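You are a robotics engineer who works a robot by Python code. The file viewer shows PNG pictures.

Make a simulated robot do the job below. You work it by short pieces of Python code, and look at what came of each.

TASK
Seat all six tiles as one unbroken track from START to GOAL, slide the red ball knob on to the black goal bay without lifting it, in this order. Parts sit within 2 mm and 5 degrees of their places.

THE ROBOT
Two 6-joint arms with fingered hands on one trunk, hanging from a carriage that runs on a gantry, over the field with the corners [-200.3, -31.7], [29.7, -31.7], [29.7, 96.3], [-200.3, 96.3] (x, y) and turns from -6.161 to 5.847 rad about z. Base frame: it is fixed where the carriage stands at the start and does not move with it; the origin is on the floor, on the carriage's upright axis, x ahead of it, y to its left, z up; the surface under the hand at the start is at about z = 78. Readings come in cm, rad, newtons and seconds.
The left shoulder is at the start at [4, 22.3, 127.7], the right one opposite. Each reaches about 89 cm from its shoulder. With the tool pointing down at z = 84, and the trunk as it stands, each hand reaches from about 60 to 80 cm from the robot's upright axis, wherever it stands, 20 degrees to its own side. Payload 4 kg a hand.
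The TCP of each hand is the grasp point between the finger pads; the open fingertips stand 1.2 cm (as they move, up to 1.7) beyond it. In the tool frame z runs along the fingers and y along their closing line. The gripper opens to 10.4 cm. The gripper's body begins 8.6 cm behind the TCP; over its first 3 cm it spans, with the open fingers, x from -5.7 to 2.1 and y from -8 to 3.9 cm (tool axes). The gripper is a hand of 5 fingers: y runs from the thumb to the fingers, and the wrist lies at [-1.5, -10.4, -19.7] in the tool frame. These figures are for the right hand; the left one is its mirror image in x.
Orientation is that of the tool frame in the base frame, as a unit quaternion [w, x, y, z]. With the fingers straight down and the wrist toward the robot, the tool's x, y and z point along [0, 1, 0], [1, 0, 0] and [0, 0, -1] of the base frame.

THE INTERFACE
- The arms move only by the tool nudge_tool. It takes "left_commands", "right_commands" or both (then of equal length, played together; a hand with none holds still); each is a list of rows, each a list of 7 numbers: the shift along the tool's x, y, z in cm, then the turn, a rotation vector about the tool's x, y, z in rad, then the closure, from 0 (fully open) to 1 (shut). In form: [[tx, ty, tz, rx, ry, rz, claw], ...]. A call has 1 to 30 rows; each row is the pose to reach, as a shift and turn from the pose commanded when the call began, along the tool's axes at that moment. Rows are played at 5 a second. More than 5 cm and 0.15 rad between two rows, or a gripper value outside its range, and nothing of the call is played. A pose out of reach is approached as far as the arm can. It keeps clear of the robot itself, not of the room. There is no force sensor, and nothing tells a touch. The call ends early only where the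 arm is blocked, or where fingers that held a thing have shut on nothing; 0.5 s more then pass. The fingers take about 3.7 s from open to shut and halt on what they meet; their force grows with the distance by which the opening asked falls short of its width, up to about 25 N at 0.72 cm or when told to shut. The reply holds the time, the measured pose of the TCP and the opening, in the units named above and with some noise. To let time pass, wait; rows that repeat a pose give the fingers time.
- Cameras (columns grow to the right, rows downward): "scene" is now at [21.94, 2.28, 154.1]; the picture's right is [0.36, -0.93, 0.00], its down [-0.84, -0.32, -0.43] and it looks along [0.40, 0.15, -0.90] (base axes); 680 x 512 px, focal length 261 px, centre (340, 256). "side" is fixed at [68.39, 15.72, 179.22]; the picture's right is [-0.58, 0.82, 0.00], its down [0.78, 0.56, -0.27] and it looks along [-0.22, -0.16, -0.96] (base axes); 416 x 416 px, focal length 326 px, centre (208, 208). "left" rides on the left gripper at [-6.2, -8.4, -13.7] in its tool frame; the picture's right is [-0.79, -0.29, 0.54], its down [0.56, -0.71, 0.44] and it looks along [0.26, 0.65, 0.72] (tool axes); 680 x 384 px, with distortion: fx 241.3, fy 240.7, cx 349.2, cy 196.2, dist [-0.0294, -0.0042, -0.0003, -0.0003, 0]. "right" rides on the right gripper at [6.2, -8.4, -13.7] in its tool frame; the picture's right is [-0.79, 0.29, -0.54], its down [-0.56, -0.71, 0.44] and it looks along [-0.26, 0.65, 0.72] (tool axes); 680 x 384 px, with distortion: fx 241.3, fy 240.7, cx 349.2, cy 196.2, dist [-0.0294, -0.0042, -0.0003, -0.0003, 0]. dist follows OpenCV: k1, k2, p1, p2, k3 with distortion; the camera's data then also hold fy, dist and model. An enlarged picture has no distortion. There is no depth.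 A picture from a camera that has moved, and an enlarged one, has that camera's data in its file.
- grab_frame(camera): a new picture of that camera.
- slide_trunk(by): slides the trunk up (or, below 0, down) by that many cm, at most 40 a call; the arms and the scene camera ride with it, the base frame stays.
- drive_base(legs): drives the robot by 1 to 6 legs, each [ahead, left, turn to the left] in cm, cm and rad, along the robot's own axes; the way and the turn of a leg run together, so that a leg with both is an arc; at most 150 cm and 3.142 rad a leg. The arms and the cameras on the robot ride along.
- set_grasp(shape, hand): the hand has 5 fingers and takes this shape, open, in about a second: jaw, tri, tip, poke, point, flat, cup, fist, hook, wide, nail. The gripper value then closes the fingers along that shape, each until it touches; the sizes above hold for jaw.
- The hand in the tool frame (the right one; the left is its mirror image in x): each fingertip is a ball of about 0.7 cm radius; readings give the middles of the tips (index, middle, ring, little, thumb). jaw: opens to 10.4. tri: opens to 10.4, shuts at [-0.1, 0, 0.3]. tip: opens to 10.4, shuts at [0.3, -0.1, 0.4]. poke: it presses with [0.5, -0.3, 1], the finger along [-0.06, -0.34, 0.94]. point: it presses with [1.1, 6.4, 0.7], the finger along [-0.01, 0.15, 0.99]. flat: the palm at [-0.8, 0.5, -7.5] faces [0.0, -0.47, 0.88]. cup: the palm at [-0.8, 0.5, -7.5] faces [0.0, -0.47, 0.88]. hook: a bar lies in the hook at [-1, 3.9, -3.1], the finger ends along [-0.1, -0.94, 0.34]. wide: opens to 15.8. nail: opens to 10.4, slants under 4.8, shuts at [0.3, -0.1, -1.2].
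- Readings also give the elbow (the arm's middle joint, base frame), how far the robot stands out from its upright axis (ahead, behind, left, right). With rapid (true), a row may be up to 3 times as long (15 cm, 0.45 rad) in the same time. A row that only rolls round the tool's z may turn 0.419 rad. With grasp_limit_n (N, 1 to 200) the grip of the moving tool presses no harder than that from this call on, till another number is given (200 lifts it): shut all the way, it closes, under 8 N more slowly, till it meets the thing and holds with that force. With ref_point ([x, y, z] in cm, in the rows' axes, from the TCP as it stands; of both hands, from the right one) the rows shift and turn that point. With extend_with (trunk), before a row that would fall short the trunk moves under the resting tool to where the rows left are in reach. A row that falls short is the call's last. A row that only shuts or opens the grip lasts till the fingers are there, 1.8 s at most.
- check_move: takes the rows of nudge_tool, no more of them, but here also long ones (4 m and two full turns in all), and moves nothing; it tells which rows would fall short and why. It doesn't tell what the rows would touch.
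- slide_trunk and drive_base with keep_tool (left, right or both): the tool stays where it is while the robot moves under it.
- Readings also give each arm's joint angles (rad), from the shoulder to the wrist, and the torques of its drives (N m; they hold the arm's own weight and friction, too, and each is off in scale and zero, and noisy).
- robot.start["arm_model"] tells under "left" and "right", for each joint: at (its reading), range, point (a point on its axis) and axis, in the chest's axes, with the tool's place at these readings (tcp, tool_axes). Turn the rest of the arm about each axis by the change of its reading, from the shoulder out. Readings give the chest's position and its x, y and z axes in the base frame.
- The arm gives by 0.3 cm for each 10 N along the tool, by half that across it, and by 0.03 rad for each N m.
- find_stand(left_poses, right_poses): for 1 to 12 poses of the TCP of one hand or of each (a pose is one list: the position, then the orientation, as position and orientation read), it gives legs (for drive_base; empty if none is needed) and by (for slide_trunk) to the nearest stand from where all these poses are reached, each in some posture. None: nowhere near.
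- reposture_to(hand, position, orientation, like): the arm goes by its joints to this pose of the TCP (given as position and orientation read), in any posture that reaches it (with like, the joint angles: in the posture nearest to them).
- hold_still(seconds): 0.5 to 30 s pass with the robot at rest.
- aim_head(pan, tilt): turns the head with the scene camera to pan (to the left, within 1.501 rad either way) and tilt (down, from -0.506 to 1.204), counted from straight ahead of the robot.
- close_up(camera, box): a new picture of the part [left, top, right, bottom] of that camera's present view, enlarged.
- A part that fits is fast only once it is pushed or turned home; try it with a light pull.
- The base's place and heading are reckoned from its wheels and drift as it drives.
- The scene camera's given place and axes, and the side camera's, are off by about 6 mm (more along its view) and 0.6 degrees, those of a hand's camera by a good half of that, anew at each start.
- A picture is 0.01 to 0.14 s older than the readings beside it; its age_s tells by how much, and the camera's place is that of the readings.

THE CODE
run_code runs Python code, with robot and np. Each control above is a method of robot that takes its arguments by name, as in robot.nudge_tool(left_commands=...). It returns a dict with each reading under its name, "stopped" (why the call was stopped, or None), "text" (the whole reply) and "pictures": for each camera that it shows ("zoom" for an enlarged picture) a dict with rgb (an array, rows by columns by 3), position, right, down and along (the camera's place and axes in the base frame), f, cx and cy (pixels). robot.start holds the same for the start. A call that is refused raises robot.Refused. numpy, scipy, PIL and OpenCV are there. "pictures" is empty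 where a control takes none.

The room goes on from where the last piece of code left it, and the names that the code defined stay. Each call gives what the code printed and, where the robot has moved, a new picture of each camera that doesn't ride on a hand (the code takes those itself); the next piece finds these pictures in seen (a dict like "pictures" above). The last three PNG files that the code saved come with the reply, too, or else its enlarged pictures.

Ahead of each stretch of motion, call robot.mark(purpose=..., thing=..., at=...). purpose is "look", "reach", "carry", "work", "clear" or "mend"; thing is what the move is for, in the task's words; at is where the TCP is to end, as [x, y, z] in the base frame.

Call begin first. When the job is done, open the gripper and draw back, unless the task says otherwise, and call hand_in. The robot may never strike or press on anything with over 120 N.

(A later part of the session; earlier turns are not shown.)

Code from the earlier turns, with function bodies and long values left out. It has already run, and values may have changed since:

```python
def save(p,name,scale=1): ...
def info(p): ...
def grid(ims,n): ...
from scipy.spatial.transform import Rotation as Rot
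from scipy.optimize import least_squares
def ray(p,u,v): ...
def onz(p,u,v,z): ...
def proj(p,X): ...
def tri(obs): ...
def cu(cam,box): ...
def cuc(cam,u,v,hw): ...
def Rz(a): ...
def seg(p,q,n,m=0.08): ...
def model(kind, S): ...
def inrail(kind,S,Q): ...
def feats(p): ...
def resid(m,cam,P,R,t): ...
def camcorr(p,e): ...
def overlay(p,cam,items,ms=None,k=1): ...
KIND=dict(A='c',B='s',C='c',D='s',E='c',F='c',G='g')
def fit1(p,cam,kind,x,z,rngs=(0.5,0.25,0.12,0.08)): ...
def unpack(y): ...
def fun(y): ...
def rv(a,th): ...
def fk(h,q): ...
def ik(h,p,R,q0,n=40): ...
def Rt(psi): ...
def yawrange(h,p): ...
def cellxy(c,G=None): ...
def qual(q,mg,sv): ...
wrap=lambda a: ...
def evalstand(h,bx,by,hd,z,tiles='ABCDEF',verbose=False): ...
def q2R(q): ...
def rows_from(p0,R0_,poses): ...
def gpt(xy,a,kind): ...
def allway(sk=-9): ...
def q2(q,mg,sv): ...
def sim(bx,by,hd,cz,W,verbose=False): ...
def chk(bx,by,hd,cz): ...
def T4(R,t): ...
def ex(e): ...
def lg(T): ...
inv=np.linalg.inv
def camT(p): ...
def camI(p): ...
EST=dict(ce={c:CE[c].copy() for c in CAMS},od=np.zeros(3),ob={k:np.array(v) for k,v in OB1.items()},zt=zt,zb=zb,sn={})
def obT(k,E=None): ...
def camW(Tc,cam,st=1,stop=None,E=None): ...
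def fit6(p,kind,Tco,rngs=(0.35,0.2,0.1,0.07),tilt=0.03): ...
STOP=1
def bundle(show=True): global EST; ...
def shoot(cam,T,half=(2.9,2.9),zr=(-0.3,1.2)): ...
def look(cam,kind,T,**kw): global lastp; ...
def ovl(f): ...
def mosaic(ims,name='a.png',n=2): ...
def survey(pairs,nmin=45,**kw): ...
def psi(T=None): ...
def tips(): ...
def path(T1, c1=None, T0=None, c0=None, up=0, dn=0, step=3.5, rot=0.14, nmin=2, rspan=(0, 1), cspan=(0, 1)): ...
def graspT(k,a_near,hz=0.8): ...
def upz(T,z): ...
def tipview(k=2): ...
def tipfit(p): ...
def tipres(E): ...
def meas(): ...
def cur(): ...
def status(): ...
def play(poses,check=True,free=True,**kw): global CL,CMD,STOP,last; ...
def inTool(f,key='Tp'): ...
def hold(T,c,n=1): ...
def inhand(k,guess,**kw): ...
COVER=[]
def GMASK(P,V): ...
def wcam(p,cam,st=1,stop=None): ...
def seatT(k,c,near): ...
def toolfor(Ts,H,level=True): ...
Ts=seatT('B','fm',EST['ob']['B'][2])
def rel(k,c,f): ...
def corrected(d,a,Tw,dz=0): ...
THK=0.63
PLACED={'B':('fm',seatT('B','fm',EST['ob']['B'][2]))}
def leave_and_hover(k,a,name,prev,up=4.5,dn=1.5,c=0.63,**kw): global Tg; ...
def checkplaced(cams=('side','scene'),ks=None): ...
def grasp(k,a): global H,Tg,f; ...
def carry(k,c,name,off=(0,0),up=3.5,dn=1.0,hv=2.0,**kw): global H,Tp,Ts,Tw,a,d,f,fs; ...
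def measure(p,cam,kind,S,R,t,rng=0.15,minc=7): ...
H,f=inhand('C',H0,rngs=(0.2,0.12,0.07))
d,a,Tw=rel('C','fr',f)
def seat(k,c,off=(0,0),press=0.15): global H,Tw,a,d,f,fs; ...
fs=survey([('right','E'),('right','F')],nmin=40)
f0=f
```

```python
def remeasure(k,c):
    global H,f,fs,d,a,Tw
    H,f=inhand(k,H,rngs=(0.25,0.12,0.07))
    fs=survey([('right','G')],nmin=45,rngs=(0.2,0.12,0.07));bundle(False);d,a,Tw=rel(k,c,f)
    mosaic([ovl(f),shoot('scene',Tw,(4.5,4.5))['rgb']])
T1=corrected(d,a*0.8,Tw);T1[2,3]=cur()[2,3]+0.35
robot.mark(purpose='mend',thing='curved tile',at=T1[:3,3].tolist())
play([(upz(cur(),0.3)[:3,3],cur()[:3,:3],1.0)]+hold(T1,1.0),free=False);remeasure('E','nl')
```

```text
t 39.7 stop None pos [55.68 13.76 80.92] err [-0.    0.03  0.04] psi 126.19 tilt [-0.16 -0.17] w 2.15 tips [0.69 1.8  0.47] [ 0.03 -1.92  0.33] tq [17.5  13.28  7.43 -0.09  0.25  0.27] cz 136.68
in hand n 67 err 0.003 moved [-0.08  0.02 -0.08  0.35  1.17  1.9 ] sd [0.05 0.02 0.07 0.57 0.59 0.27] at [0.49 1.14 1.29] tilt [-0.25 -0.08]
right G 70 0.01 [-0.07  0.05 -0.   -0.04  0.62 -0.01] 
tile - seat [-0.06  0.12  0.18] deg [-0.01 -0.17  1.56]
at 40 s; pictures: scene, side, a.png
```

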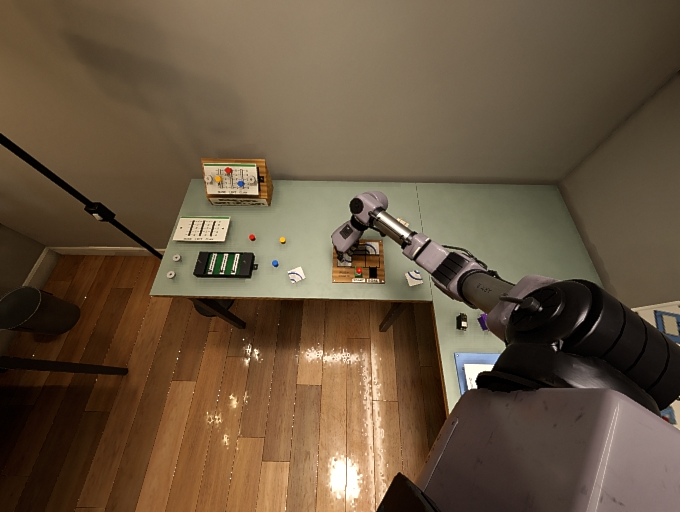

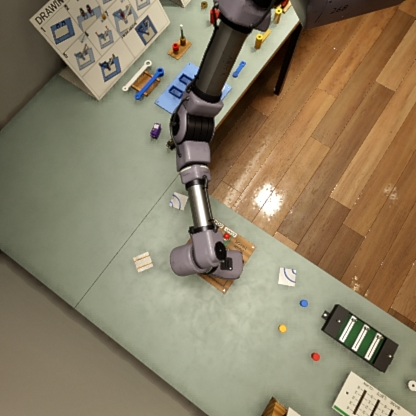

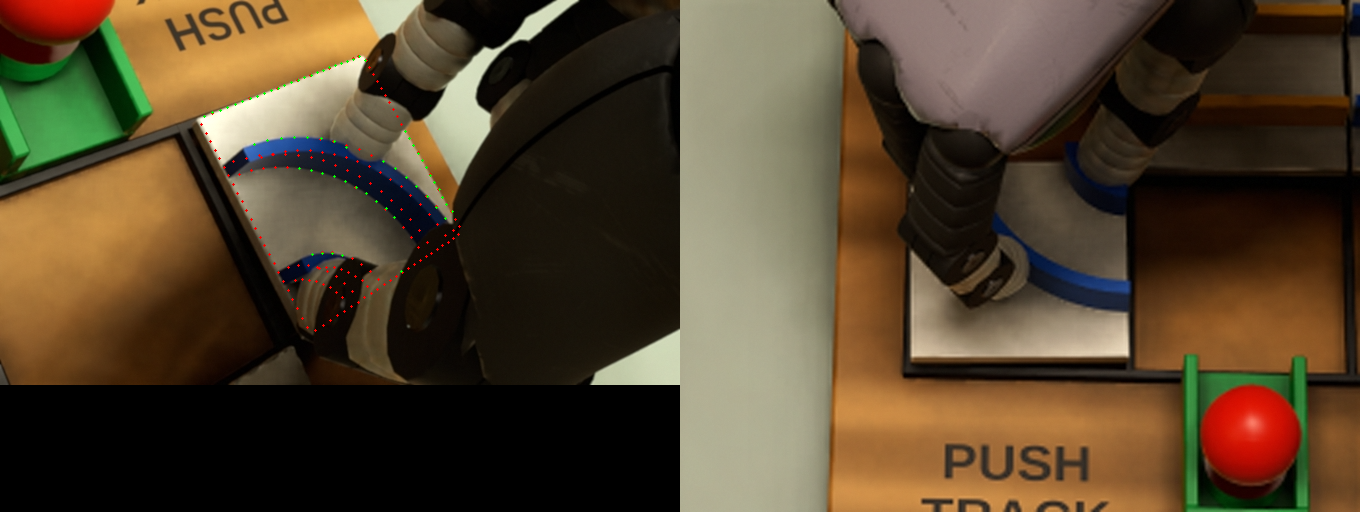

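```python
def settle(k,c,press=0.12):
    T1=corrected(d,a,Tw);h=d[2]
    play([(upz(T1,z)[:3,3],T1[:3,:3],1.0) for z in(min(h,0.3),0.08,-press)],free=False);remeasure(k,c)
robot.mark(purpose='carry',thing='curved tile',at=corrected(d,a,Tw)[:3,3].tolist())
settle('E','nl')
```

```text
t 40.4 stop None pos [55.77 13.46 80.81] err [ 0.05 -0.13  0.23] psi 124.54 tilt [-0.19 -0.3 ] w 2.15 tips [0.69 1.8  0.47] [ 0.03 -1.92  0.33] tq [15.75 12.7   6.2  -0.59  0.48 -0.04] cz 136.7
in hand n 69 err 0.003 moved [ 0.03 -0.01  0.02 -0.58 -0.9  -0.29] sd [0.05 0.02 0.07 0.56 0.58 0.27] at [0.51 1.13 1.26] tilt [0.33 0.82]
right G 72 0.011 [-0.01 -0.07 -0.01  0.08  0.55 -0.05] 
tile - seat [ 0.03 -0.11  0.17] deg [-0.95  0.31 -0.32]
at 40 s; pictures: scene, side, a.png
```

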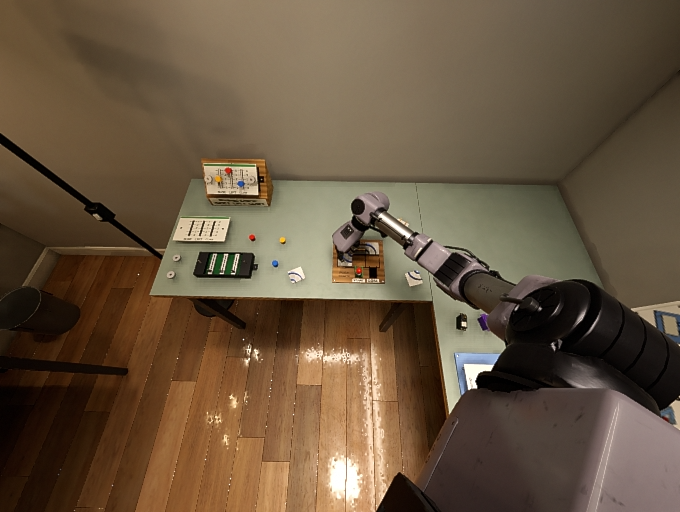

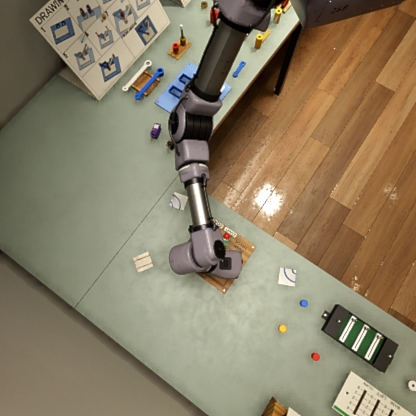

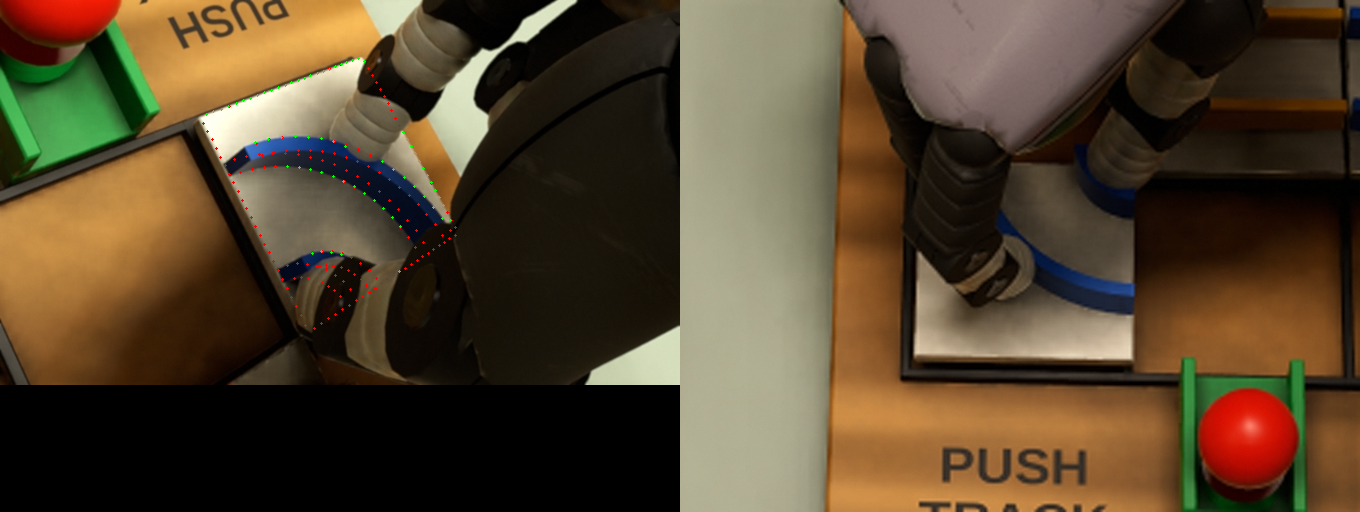

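```python
def stereo(k,c,Tw,fh=None,cams=('scene','side')):
    obs=[]
    if fh is not None: obs.append((fh,camW(fh['Tc'],'right',1,STOP)))
    for cam in cams:
        g=look(cam,KIND[k],Tw,rngs=(0.15,0.1,0.07),tilt=0.05)
        if g is None or g['n']<25: continue
        Tc=camW(g['Tc'],cam);gg=look(cam,'g',obT('G'),rngs=(0.15,0.1,0.07))
        if gg is not None and gg['n']>40:
            r=least_squares(lambda x:gg['L']@lg(inv(T4(np.eye(3),[*x,0])@Tc@gg['T'])@obT('G')),[0,0]);Tc=T4(np.eye(3),[*r.x,0])@Tc;print(cam,'n',g['n'],'grid',gg['n'],r.x,end='; ')
        obs.append((g,Tc))
    if not obs: print(k,'hidden');return
    r=least_squares(lambda e:np.concatenate([o['L']@lg(inv(Tc@o['T'])@Tw@ex(e)) for o,Tc in obs]),np.zeros(6));T=Tw@ex(r.x)
    Ts=seatT(k,c,np.arctan2(T[1,0],T[0,0]));d=T[:3,3]-Ts[:3,3];a=Rot.from_matrix(T[:3,:3]@Ts[:3,:3].T).as_rotvec()
    print('stereo',k,c,len(obs),d,a*57.3,'chi',round(float(np.linalg.norm(r.fun)),1));return d,a,T
stereo('E','nl',Tw,f)
p=shoot('scene',Tw,(3.2,3.2));save(p,'a.png',2);save(f['p'],'b.png',2)
```

```text
scene n 53 grid 66 [ 0.02 -0.  ]; stereo E nl 2 [ 0.06 -0.17  0.27] [-1.18  0.38 -0.43] chi 2.2
at 40 s; pictures: a.png, b.png
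```

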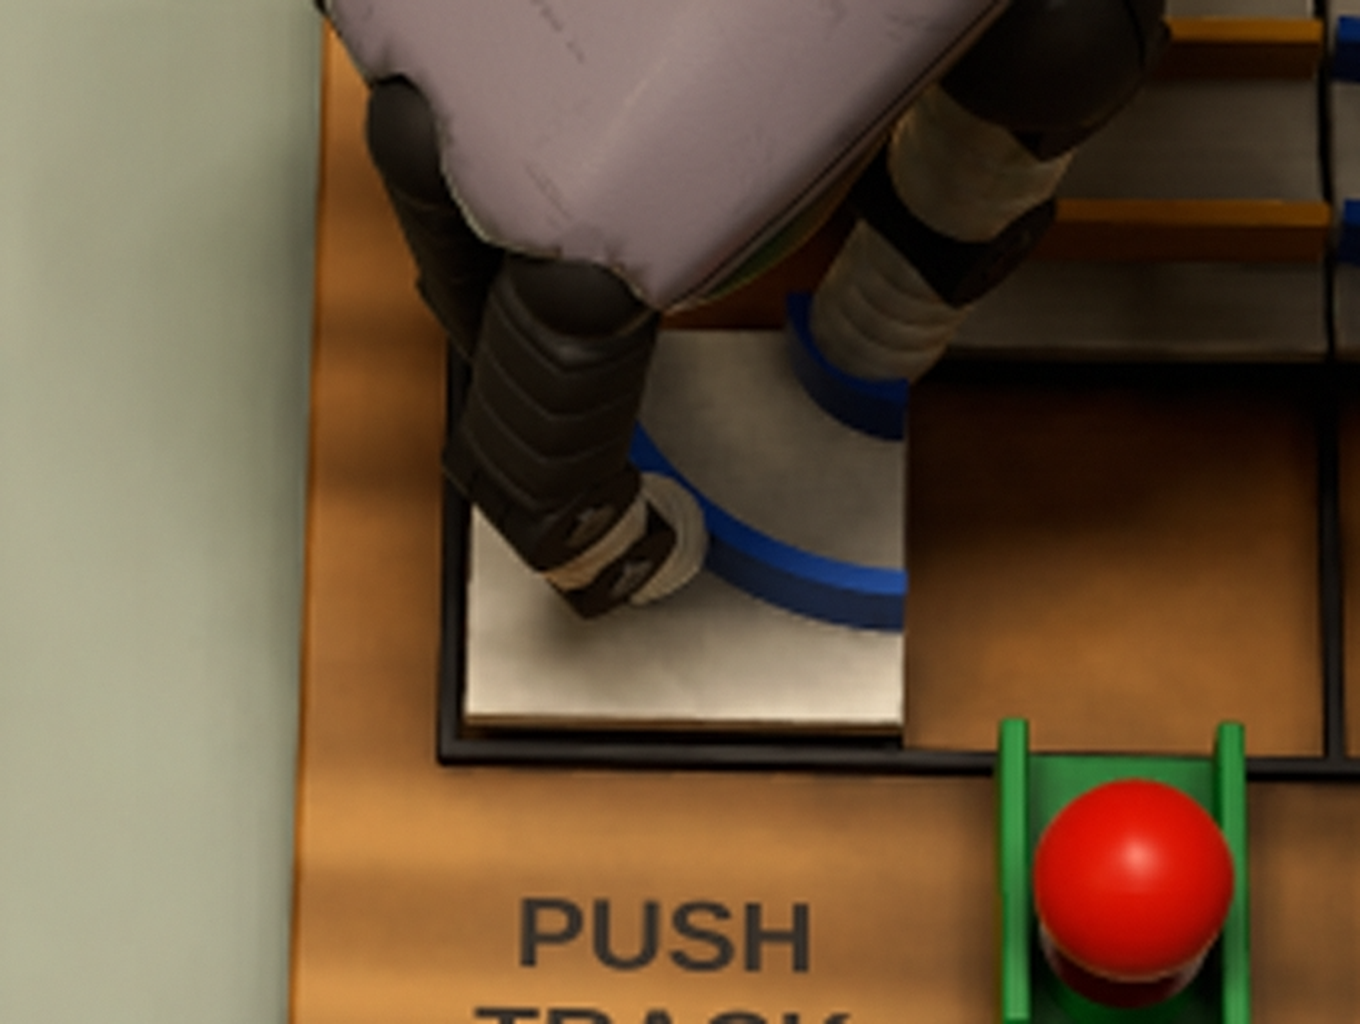

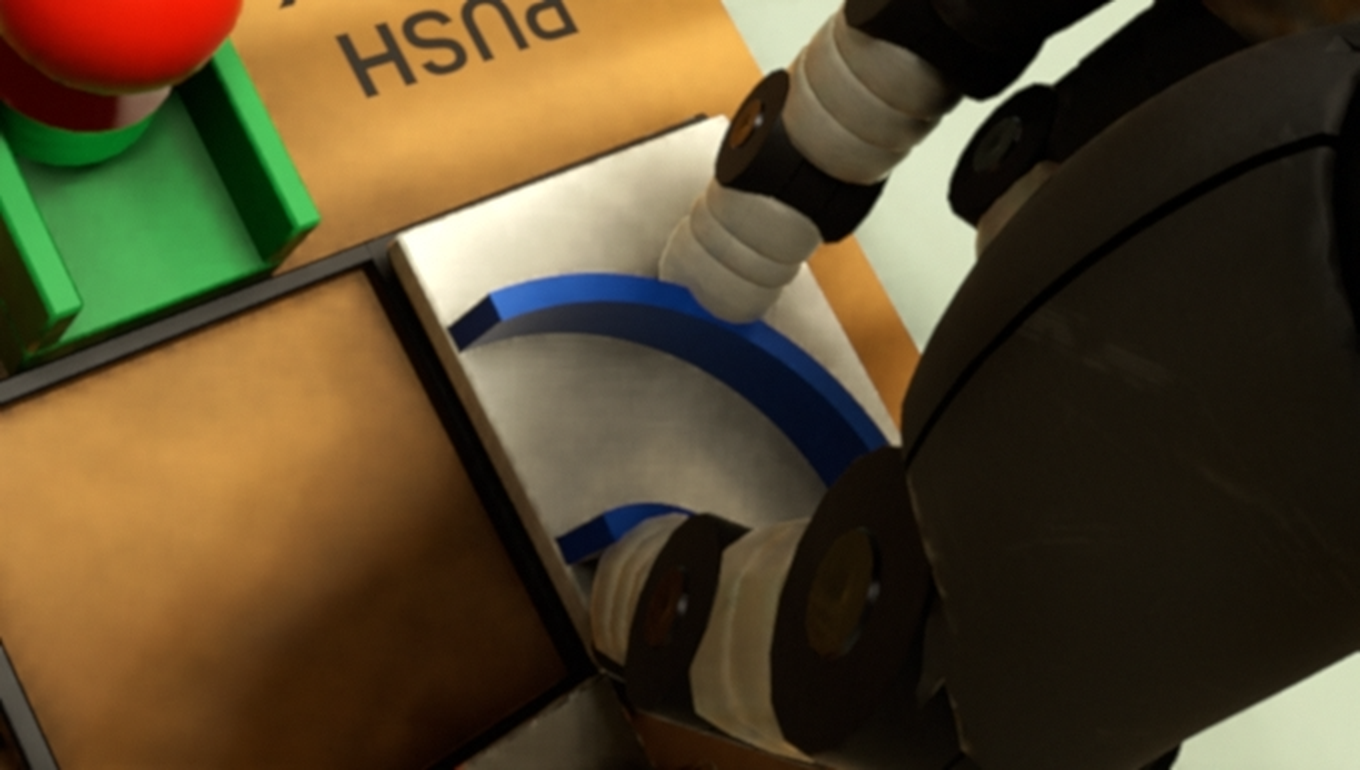

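```python
T1=cur();T1[:2,3]+=[-0.06,0.16]
robot.mark(purpose='mend',thing='curved tile',at=T1[:3,3].tolist())
play([(upz(T1,z)[:3,3],T1[:3,:3],1.0) for z in(0.06,0.0,-0.15)],free=False);remeasure('E','nl');d,a,Tw=stereo('E','nl',Tw,f)
```

```text
t 41.2 stop None pos [55.73 13.73 80.51] err [ 0.06 -0.02  0.08] psi 124.53 tilt [-0.27 -0.16] w 2.16 tips [0.69 1.8  0.47] [ 0.03 -1.92  0.33] tq [15.29 13.32  7.39 -0.09  0.45  0.13] cz 136.69
in hand n 68 err 0.002 moved [0.02 0.02 0.03 0.24 0.7  0.27] sd [0.05 0.02 0.07 0.57 0.58 0.27] at [0.5  1.1  1.23] tilt [0.08 0.13]
right G 71 0.01 [-0.03 -0.   -0.05  0.14  0.61 -0.1 ] 
tile - seat [ 0.    0.1  -0.09] deg [-0.13  0.18 -0.07]
scene n 53 grid 65 [0. 0.]; stereo E nl 2 [ 0.03  0.06 -0.02] [-0.29  0.37 -0.14] chi 2.9
at 41 s; pictures: scene, side, a.png
```

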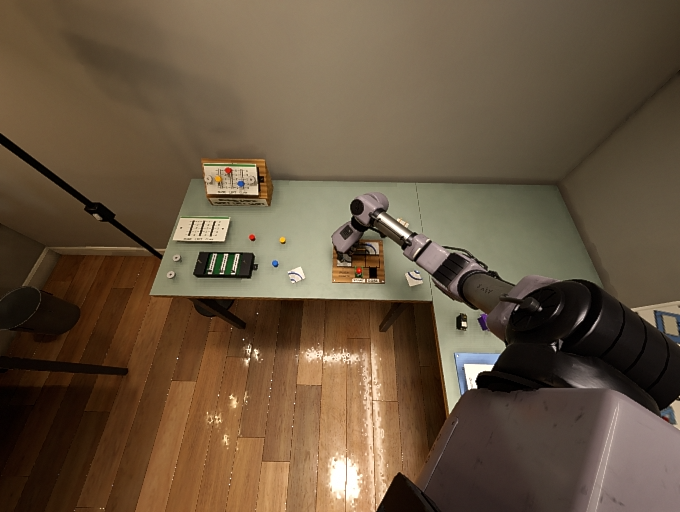

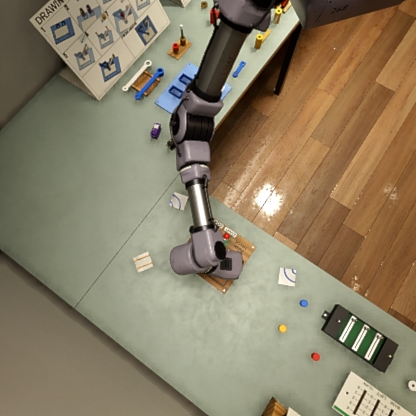

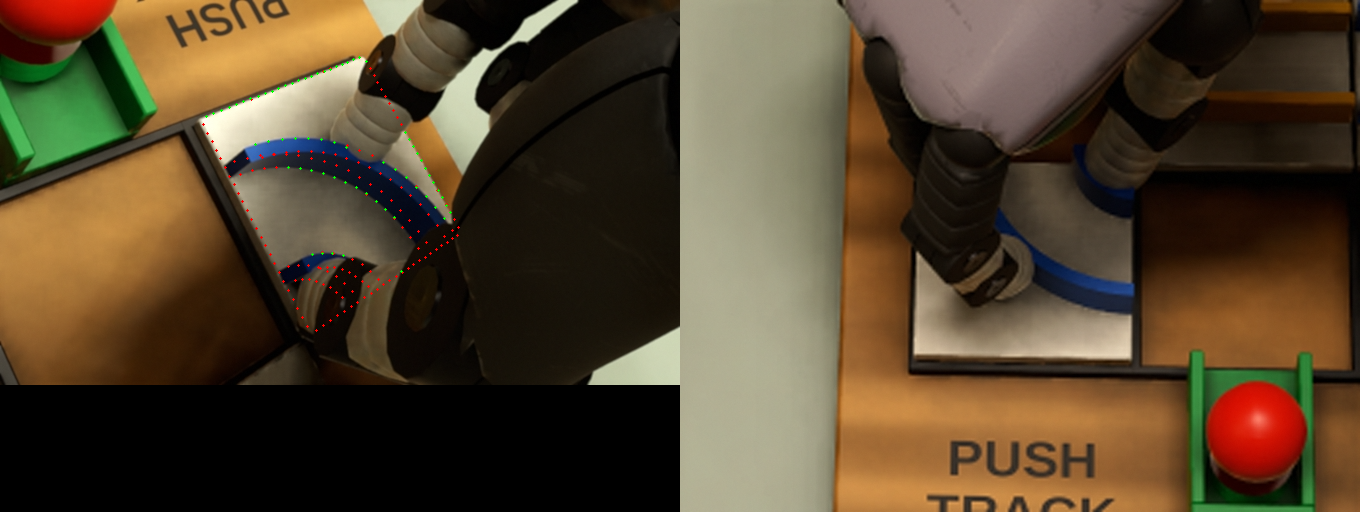

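```python
PLACED['E']=('nl',Ts)
leave_and_hover('A',160,'curved tile','curved tile',up=4.0,dn=1.0,c=0.68)
fs=survey([('right','A')],nmin=40);bundle()
def checkall(cams=('scene','side')):
    COVER[:]=[(c,THK) for c,_ in PLACED.values()]
    for k,(c,Ts) in PLACED.items():
        o=stereo(k,c,seatT(k,c,np.arctan2(Ts[1,0],Ts[0,0])),cams=cams)
    return [shoot(cam,obT('G')@ex([-2,0,0,0,0,0]),(7.5,7.9))['rgb'] for cam in cams]
mosaic([ovl(x) for x in fs]+checkall())
```

```text
t 42.7 stop None pos [55.72 13.72 80.47] err [ 0.06 -0.03  0.04] psi 124.61 tilt [-0.25 -0.09] w 3.66 tips [0.83 2.53 0.36] [-0.04 -2.3   0.31] tq [15.74 13.75  7.47 -0.44  0.41  0.13] cz 136.69
t 45.0 stop None pos [47.89 31.62 82.99] err [ 0.02 -0.01  0.06] psi 149.9 tilt [-0.03  0.06] w 3.62 tips [0.79 2.54 0.52] [ 0.02 -2.67  0.29] tq [27.05  2.73  8.29 -0.02  0.14  0.2 ] cz 136.69
right A 71 0.003 [ 0.07 -0.09  0.07  0.3  -0.16  0.02] 
chi [0.72 0.19 0.09 1.1  1.02 0.59 1.19 1.42 0.71 1.38 1.37 1.02 1.27 0.58] od [-0.02 -0.04  0.01] ceR [-0.53  0.14 -0.87 -0.62 -0.12 -0.83]
{'A': (array([48.81, 30.91]), 115.0), 'B': (array([66.84, 20.07]), -77.2), 'C': (array([76.67,  8.61]), -38.9), 'D': (array([70.27, -7.3 ]), -32.1), 'E': (array([58.37, -7.07]), -64.3), 'F': (array([ 48.41, -10.01]), -74.3), 'G': (array([57.18,  9.23]), 0.0)} 78.78 78.79 sd [0.02 0.02 0.   0.1  0.1 ]
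side n 100 grid 94 [ 0.01 -0.02]; stereo B fm 2 [ 0.06 -0.05 -0.06] [-0.09 -0.44 -0.03] chi 2.3
side n 95 grid 94 [ 0.01 -0.02]; stereo C fr 2 [ 0.06 -0.05 -0.06] [0.39 0.29 0.05] chi 2.0
side n 119 grid 96 [ 0.01 -0.02]; stereo E nl 1 [ 0.05  0.04 -0.02] [-0.81 -0.3  -0.25] chi 0.0
at 45 s; pictures: scene, side, a.png
```

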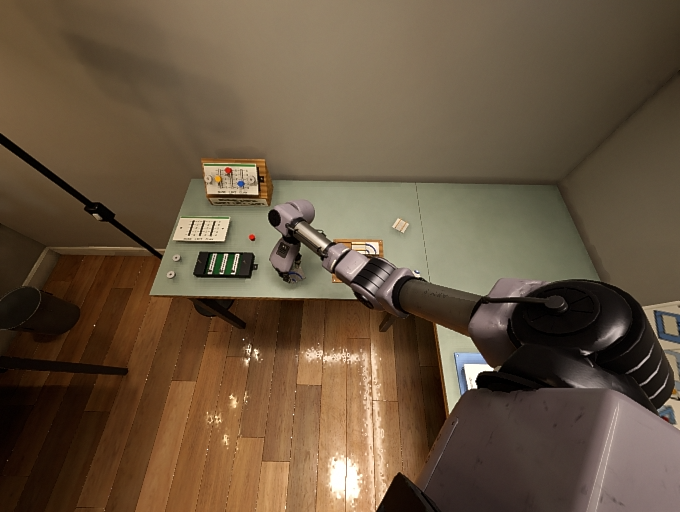

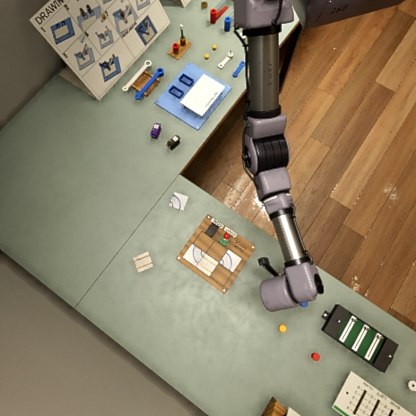

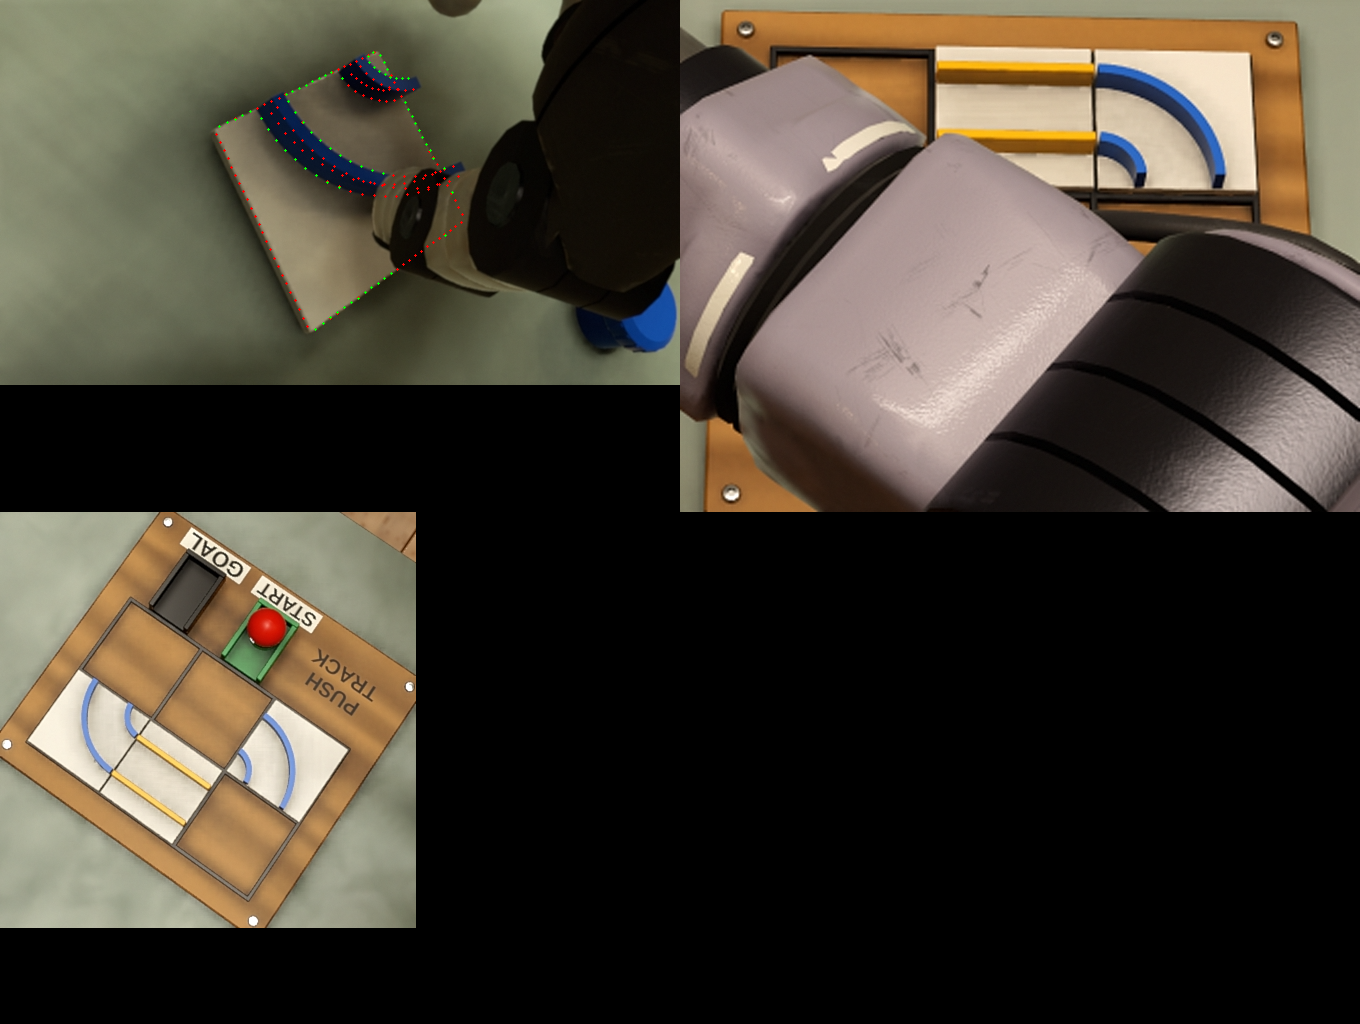

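```python
grasp('A',160);f0=f
carry('A','nm','curved tile',off=(0.03,-0.1),hv=1.9,up=3.8,dn=1.2)
d,a,Tw=stereo('A','nm',Tw,f)
mosaic([ovl(f0),ovl(f)]+[ovl(x) for x in fs]+[shoot('scene',Tw,(4.5,4.5))['rgb']])
```

```text
local [ 0.01  0.02 -0.  ]
t 48.0 stop None pos [47.92 31.61 79.85] err [ 0.03 -0.04 -0.08] psi 149.8 tilt [0.08 0.04] w 2.63 tips [0.73 1.98 0.45] [-0.13 -1.64  0.2 ] tq [26.18  3.96  7.17  0.07  0.29  0.06] cz 136.69
in hand n 41 err 0.004 moved [0.32 0.14 0.06 0.53 0.01 2.21] sd [0.04 0.01 0.06 0.91 0.42 0.41] at [ 0.11 -0.83  1.09] tilt [0.47 0.24]
t 50.9 stop None pos [54.43  9.8  82.39] err [ 0.07 -0.09 -0.02] psi 123.03 tilt [-0.04 -0.34] w 2.64 tips [0.73 1.98 0.45] [-0.13 -1.64  0.2 ] tq [13.43 17.01  8.03 -0.2   0.53  0.21] cz 136.69
in hand n 49 err 0.005 moved [ 0.01 -0.05  0.05 -1.85 -1.13  0.93] sd [0.04 0.01 0.05 0.83 0.57 0.38] at [ 0.06 -0.85  1.05] tilt [-1.29 -1.05]
right G 48 0.012 [ 0.11  0.07 -0.05  0.75  0.55  0.03] 
chi [0.18 0.08 1.1  1.01 0.59 1.21 1.44 0.69 1.36 1.37 1.02 1.27 0.56 1.32] od [-0.01 -0.04  0.01] ceR [-0.54  0.12 -0.86 -0.63 -0.15 -0.83]
{'A': (array([48.82, 30.91]), 115.0), 'B': (array([66.84, 20.07]), -77.2), 'C': (array([76.67,  8.61]), -38.9), 'D': (array([70.27, -7.3 ]), -32.1), 'E': (array([58.38, -7.07]), -64.3), 'F': (array([ 48.41, -10.  ]), -74.3), 'G': (array([57.19,  9.23]), 0.0)} 78.78 78.79 sd [0.02 0.02 0.   0.1  0.1 ]
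tile - seat [ 0.11 -0.22  1.95] deg [ 0.81 -1.29  1.07]
scene n 35 grid 63 [ 0.01 -0.  ]; stereo A nm 2 [ 0.11 -0.16  1.87] [ 1.13 -1.67  1.  ] chi 1.7
at 51 s; pictures: scene, side, a.png
```

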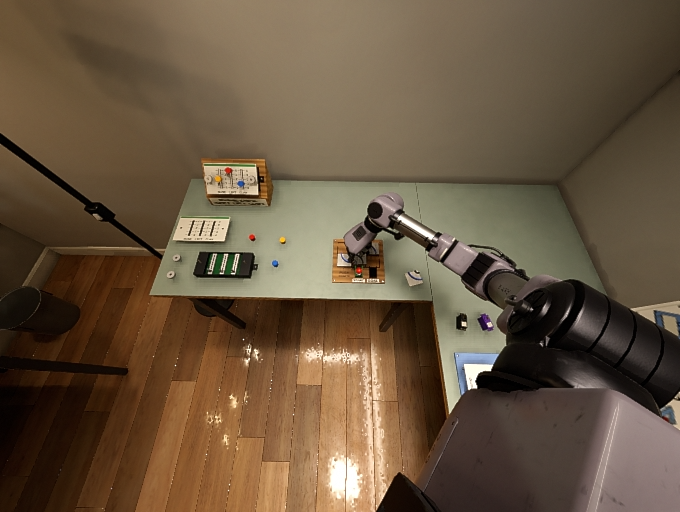

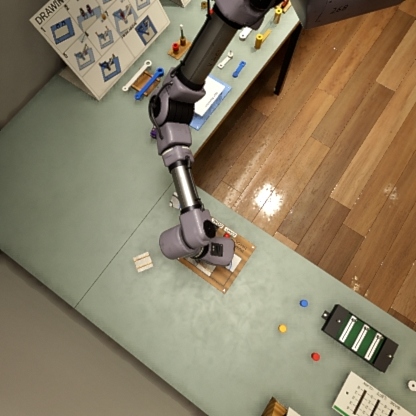

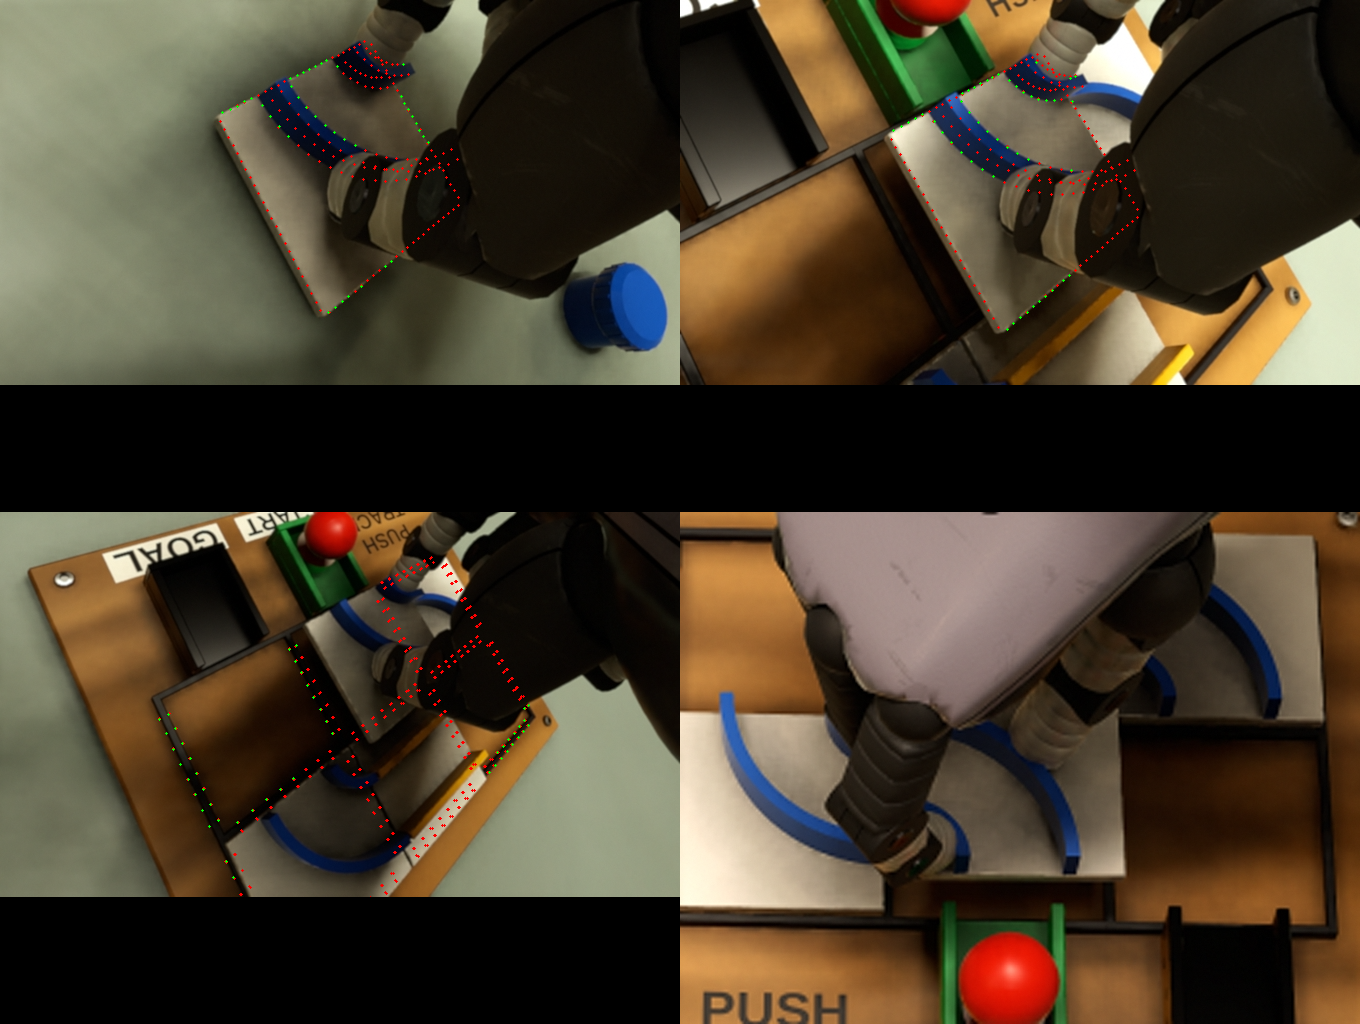

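```python
def corrected(d,a,Tw,dz=0,kt=0.0):
    T=cur();R=Rot.from_rotvec(-a*[kt,kt,1]).as_matrix();return T4(R@T[:3,:3],Tw[:3,3]+R@(T[:3,3]-Tw[:3,3])-d+[0,0,dz])
def remeasure(k,c):
    global H,f,fs,d,a,Tw
    H,f=inhand(k,H,rngs=(0.25,0.12,0.07));COVER[-1]=(c,(cur()@H)[2,3]-EST['zb'])
    fs=survey([('right','G')],nmin=35,rngs=(0.2,0.12,0.07));bundle(False);d,a,Tw=rel(k,c,f);d,a,Tw=stereo(k,c,Tw,f)
    mosaic([ovl(f),shoot('scene',Tw,(4.5,4.5))['rgb']])
def lower(k,c,off,hz=0.5,kt=0.7):
    assert np.abs(d[:2]).max()<0.5 and np.abs(a).max()<0.07
    T0=cur();T1=corrected(d,a,Tw,hz,kt);T1[:2,3]+=off;ps=[]
    for wz,w in((.15,.6),(.45,.9),(.8,1),(1,1)):
        ps.append((T0[:3,3]+(T1[:3,3]-T0[:3,3])*[w,w,wz],(T0@ex(lg(inv(T0)@T1)*w))[:3,:3],1.0))
    play(ps,free=False);remeasure(k,c)
lower('A','nm',(0.06,-0.04))
```

```text
t 52.0 stop None pos [54.32 10.06 80.88] err [-0.04  0.04 -0.15] psi 122.02 tilt [-0.96 -0.69] w 2.64 tips [0.73 1.98 0.45] [-0.13 -1.64  0.2 ] tq [14.22 15.86  8.36 -0.23  0.45  0.12] cz 136.69
in hand n 49 err 0.004 moved [ 0.04  0.01 -0.06  0.33  0.29  0.15] sd [0.04 0.01 0.05 0.79 0.49 0.37] at [ 0.05 -0.81  1.11] tilt [0.2  0.05]
right G 46 0.009 [-0.06  0.12 -0.12  0.57  0.56  0.04] 
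tile - seat [-0.01  0.    0.42] deg [ 0.02 -0.03  0.19]
scene n 37 grid 58 [0.03 0.01]; stereo A nm 2 [-0.    0.02  0.41] [ 0.31 -0.05  0.07] chi 1.9
at 52 s; pictures: scene, side, a.png
```

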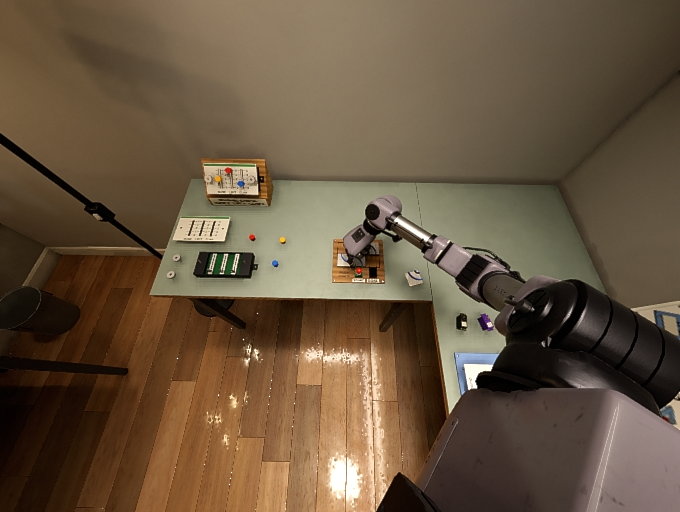

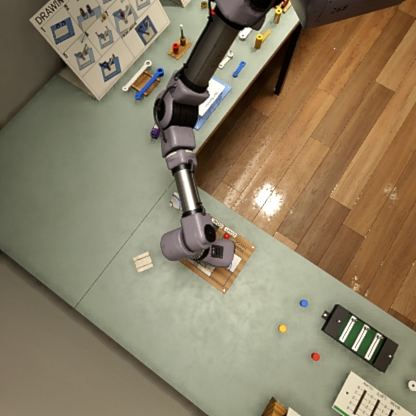

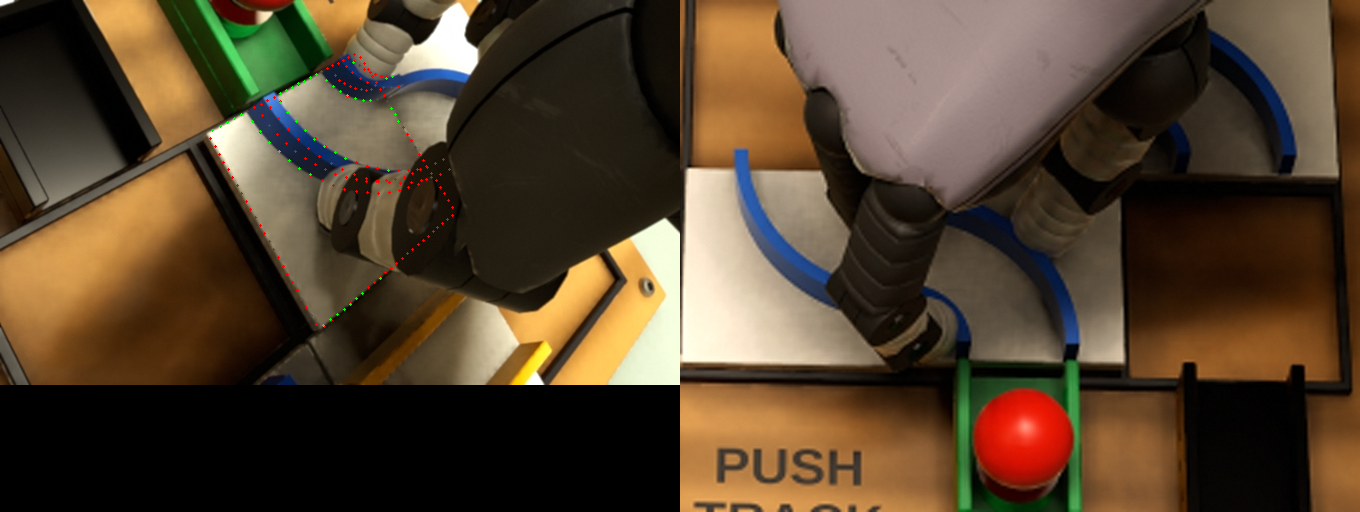

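```python
def settle(k,c,off=(0.03,0),press=0.13):
    T1=corrected(d,a,Tw);T1[:2,3]+=off;h=d[2]
    play([(upz(T1,z)[:3,3],T1[:3,:3],1.0) for z in(min(h,0.38),0.2,0.03,-press)],free=False);remeasure(k,c)
settle('A','nm',(0.03,0.01))
```

```text
t 53.2 stop None pos [54.42 10.02 80.53] err [0.03 0.02 0.03] psi 122.01 tilt [-0.98 -0.71] w 2.62 tips [0.73 1.98 0.45] [ 0.05 -1.72  0.2 ] tq [14.51 15.67  7.26 -0.11  0.43  0.14] cz 136.69
in hand n 50 err 0.002 moved [ 0.02  0.03 -0.03  0.35 -0.06 -0.35] sd [0.04 0.01 0.06 0.71 0.43 0.37] at [ 0.06 -0.78  1.14] tilt [ 0.55 -0.01]
right G 45 0.01 [ 0.03 -0.   -0.03  0.59  0.65  0.04] 
tile - seat [ 0.03 -0.01 -0.01] deg [ 0.08  0.42 -0.13]
scene n 38 grid 65 [ 0.01 -0.01]; stereo A nm 2 [ 0.05 -0.   -0.  ] [ 0.15  0.22 -0.05] chi 2.8
at 53 s; pictures: scene, side, a.png
```

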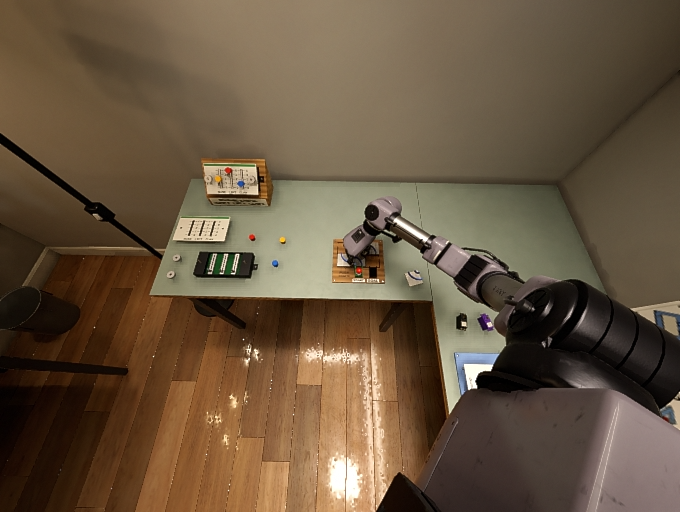

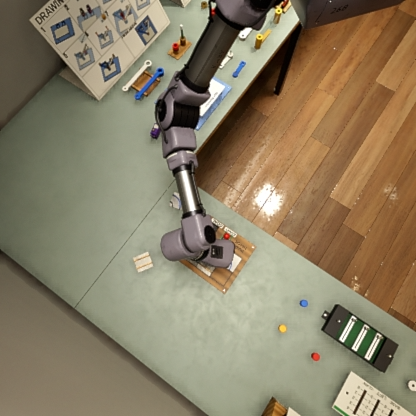

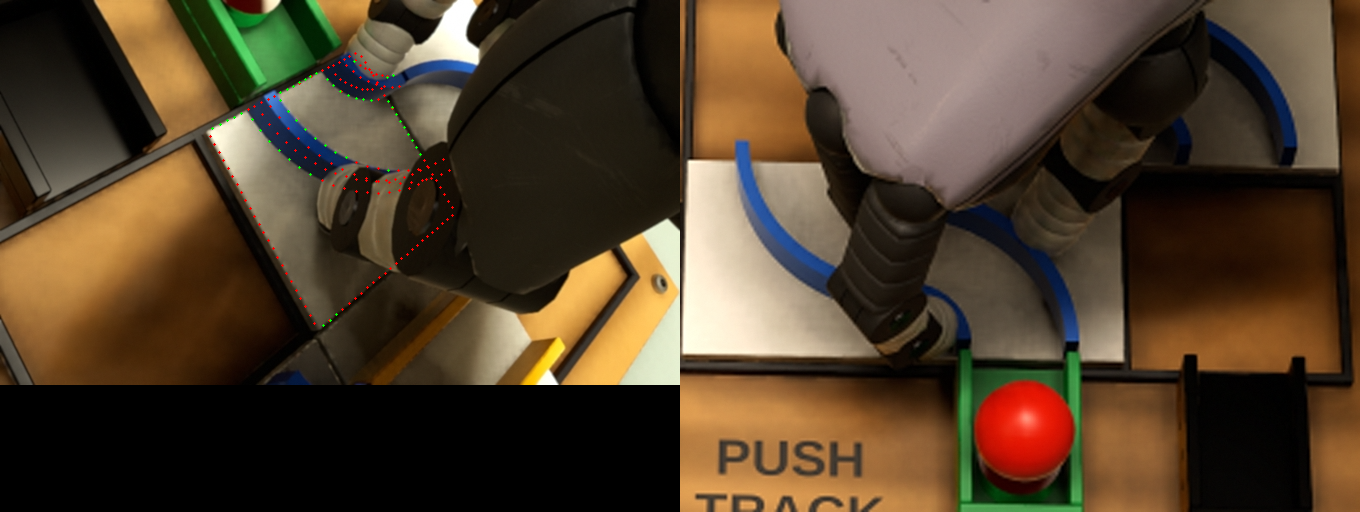

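```python
PLACED['A']=('nm',Ts)
leave_and_hover('F',151,'curved tile','curved tile',up=4.8,dn=1.2,c=0.66)
fs=survey([('right','F')],nmin=40);bundle()
mosaic([ovl(x) for x in fs]+checkall())
```

```text
t 54.7 stop None pos [54.43 10.04 80.55] err [0.04 0.04 0.05] psi 122.02 tilt [-0.95 -0.77] w 3.49 tips [0.77 2.42 0.41] [-0.09 -2.21  0.22] tq [14.25 15.32  6.6  -0.06  0.38  0.17] cz 136.69
t 57.3 stop None pos [ 49.52 -10.26  82.88] err [ 0.09 -0.1  -0.04] psi 140.43 tilt [-0.14  0.11] w 3.95 tips [0.75 2.42 0.45] [ 0.01 -2.58  0.2 ] tq [ 5.33 19.1   3.56 -0.1   0.03  0.19] cz 136.69
right F 84 0.004 [ 0.03 -0.07  0.04  0.05 -0.54  0.08] 
chi [0.97 0.64 1.19 1.38 0.68 1.33 1.36 1.04 1.27 0.6  1.32 1.44 0.98 1.28] od [-0.01 -0.04  0.  ] ceR [-0.54  0.12 -0.89 -0.71 -0.07 -0.76]
{'A': (array([48.82, 30.91]), 115.0), 'B': (array([66.84, 20.07]), -77.2), 'C': (array([76.67,  8.61]), -38.9), 'D': (array([70.26, -7.3 ]), -32.2), 'E': (array([58.37, -7.07]), -64.3), 'F': (array([ 48.4, -10. ]), -74.4), 'G': (array([57.18,  9.23]), 0.0)} 78.78 78.79 sd [0.02 0.02 0.   0.1  0.1 ]
scene n 95 grid 88 [-0.01  0.02]; side n 100 grid 62 [ 0.01 -0.02]; stereo B fm 2 [ 0.05 -0.04 -0.04] [ 0.02 -0.39 -0.01] chi 2.4
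scene n 97 grid 88 [-0.01  0.02]; side n 95 grid 65 [ 0.01 -0.02]; stereo C fr 2 [ 0.05 -0.05 -0.05] [0.37 0.29 0.03] chi 2.1
scene n 102 grid 88 [-0.01  0.02]; side n 119 grid 65 [ 0.01 -0.02]; stereo E nl 2 [ 0.04  0.05 -0.05] [-0.35  0.03 -0.21] chi 1.9
scene n 91 grid 88 [-0.01  0.02]; side n 96 grid 64 [ 0.01 -0.02]; stereo A nm 2 [ 0.07  0.01 -0.03] [0.2  0.38 0.04] chi 2.4
at 57 s; pictures: scene, side, a.png
```

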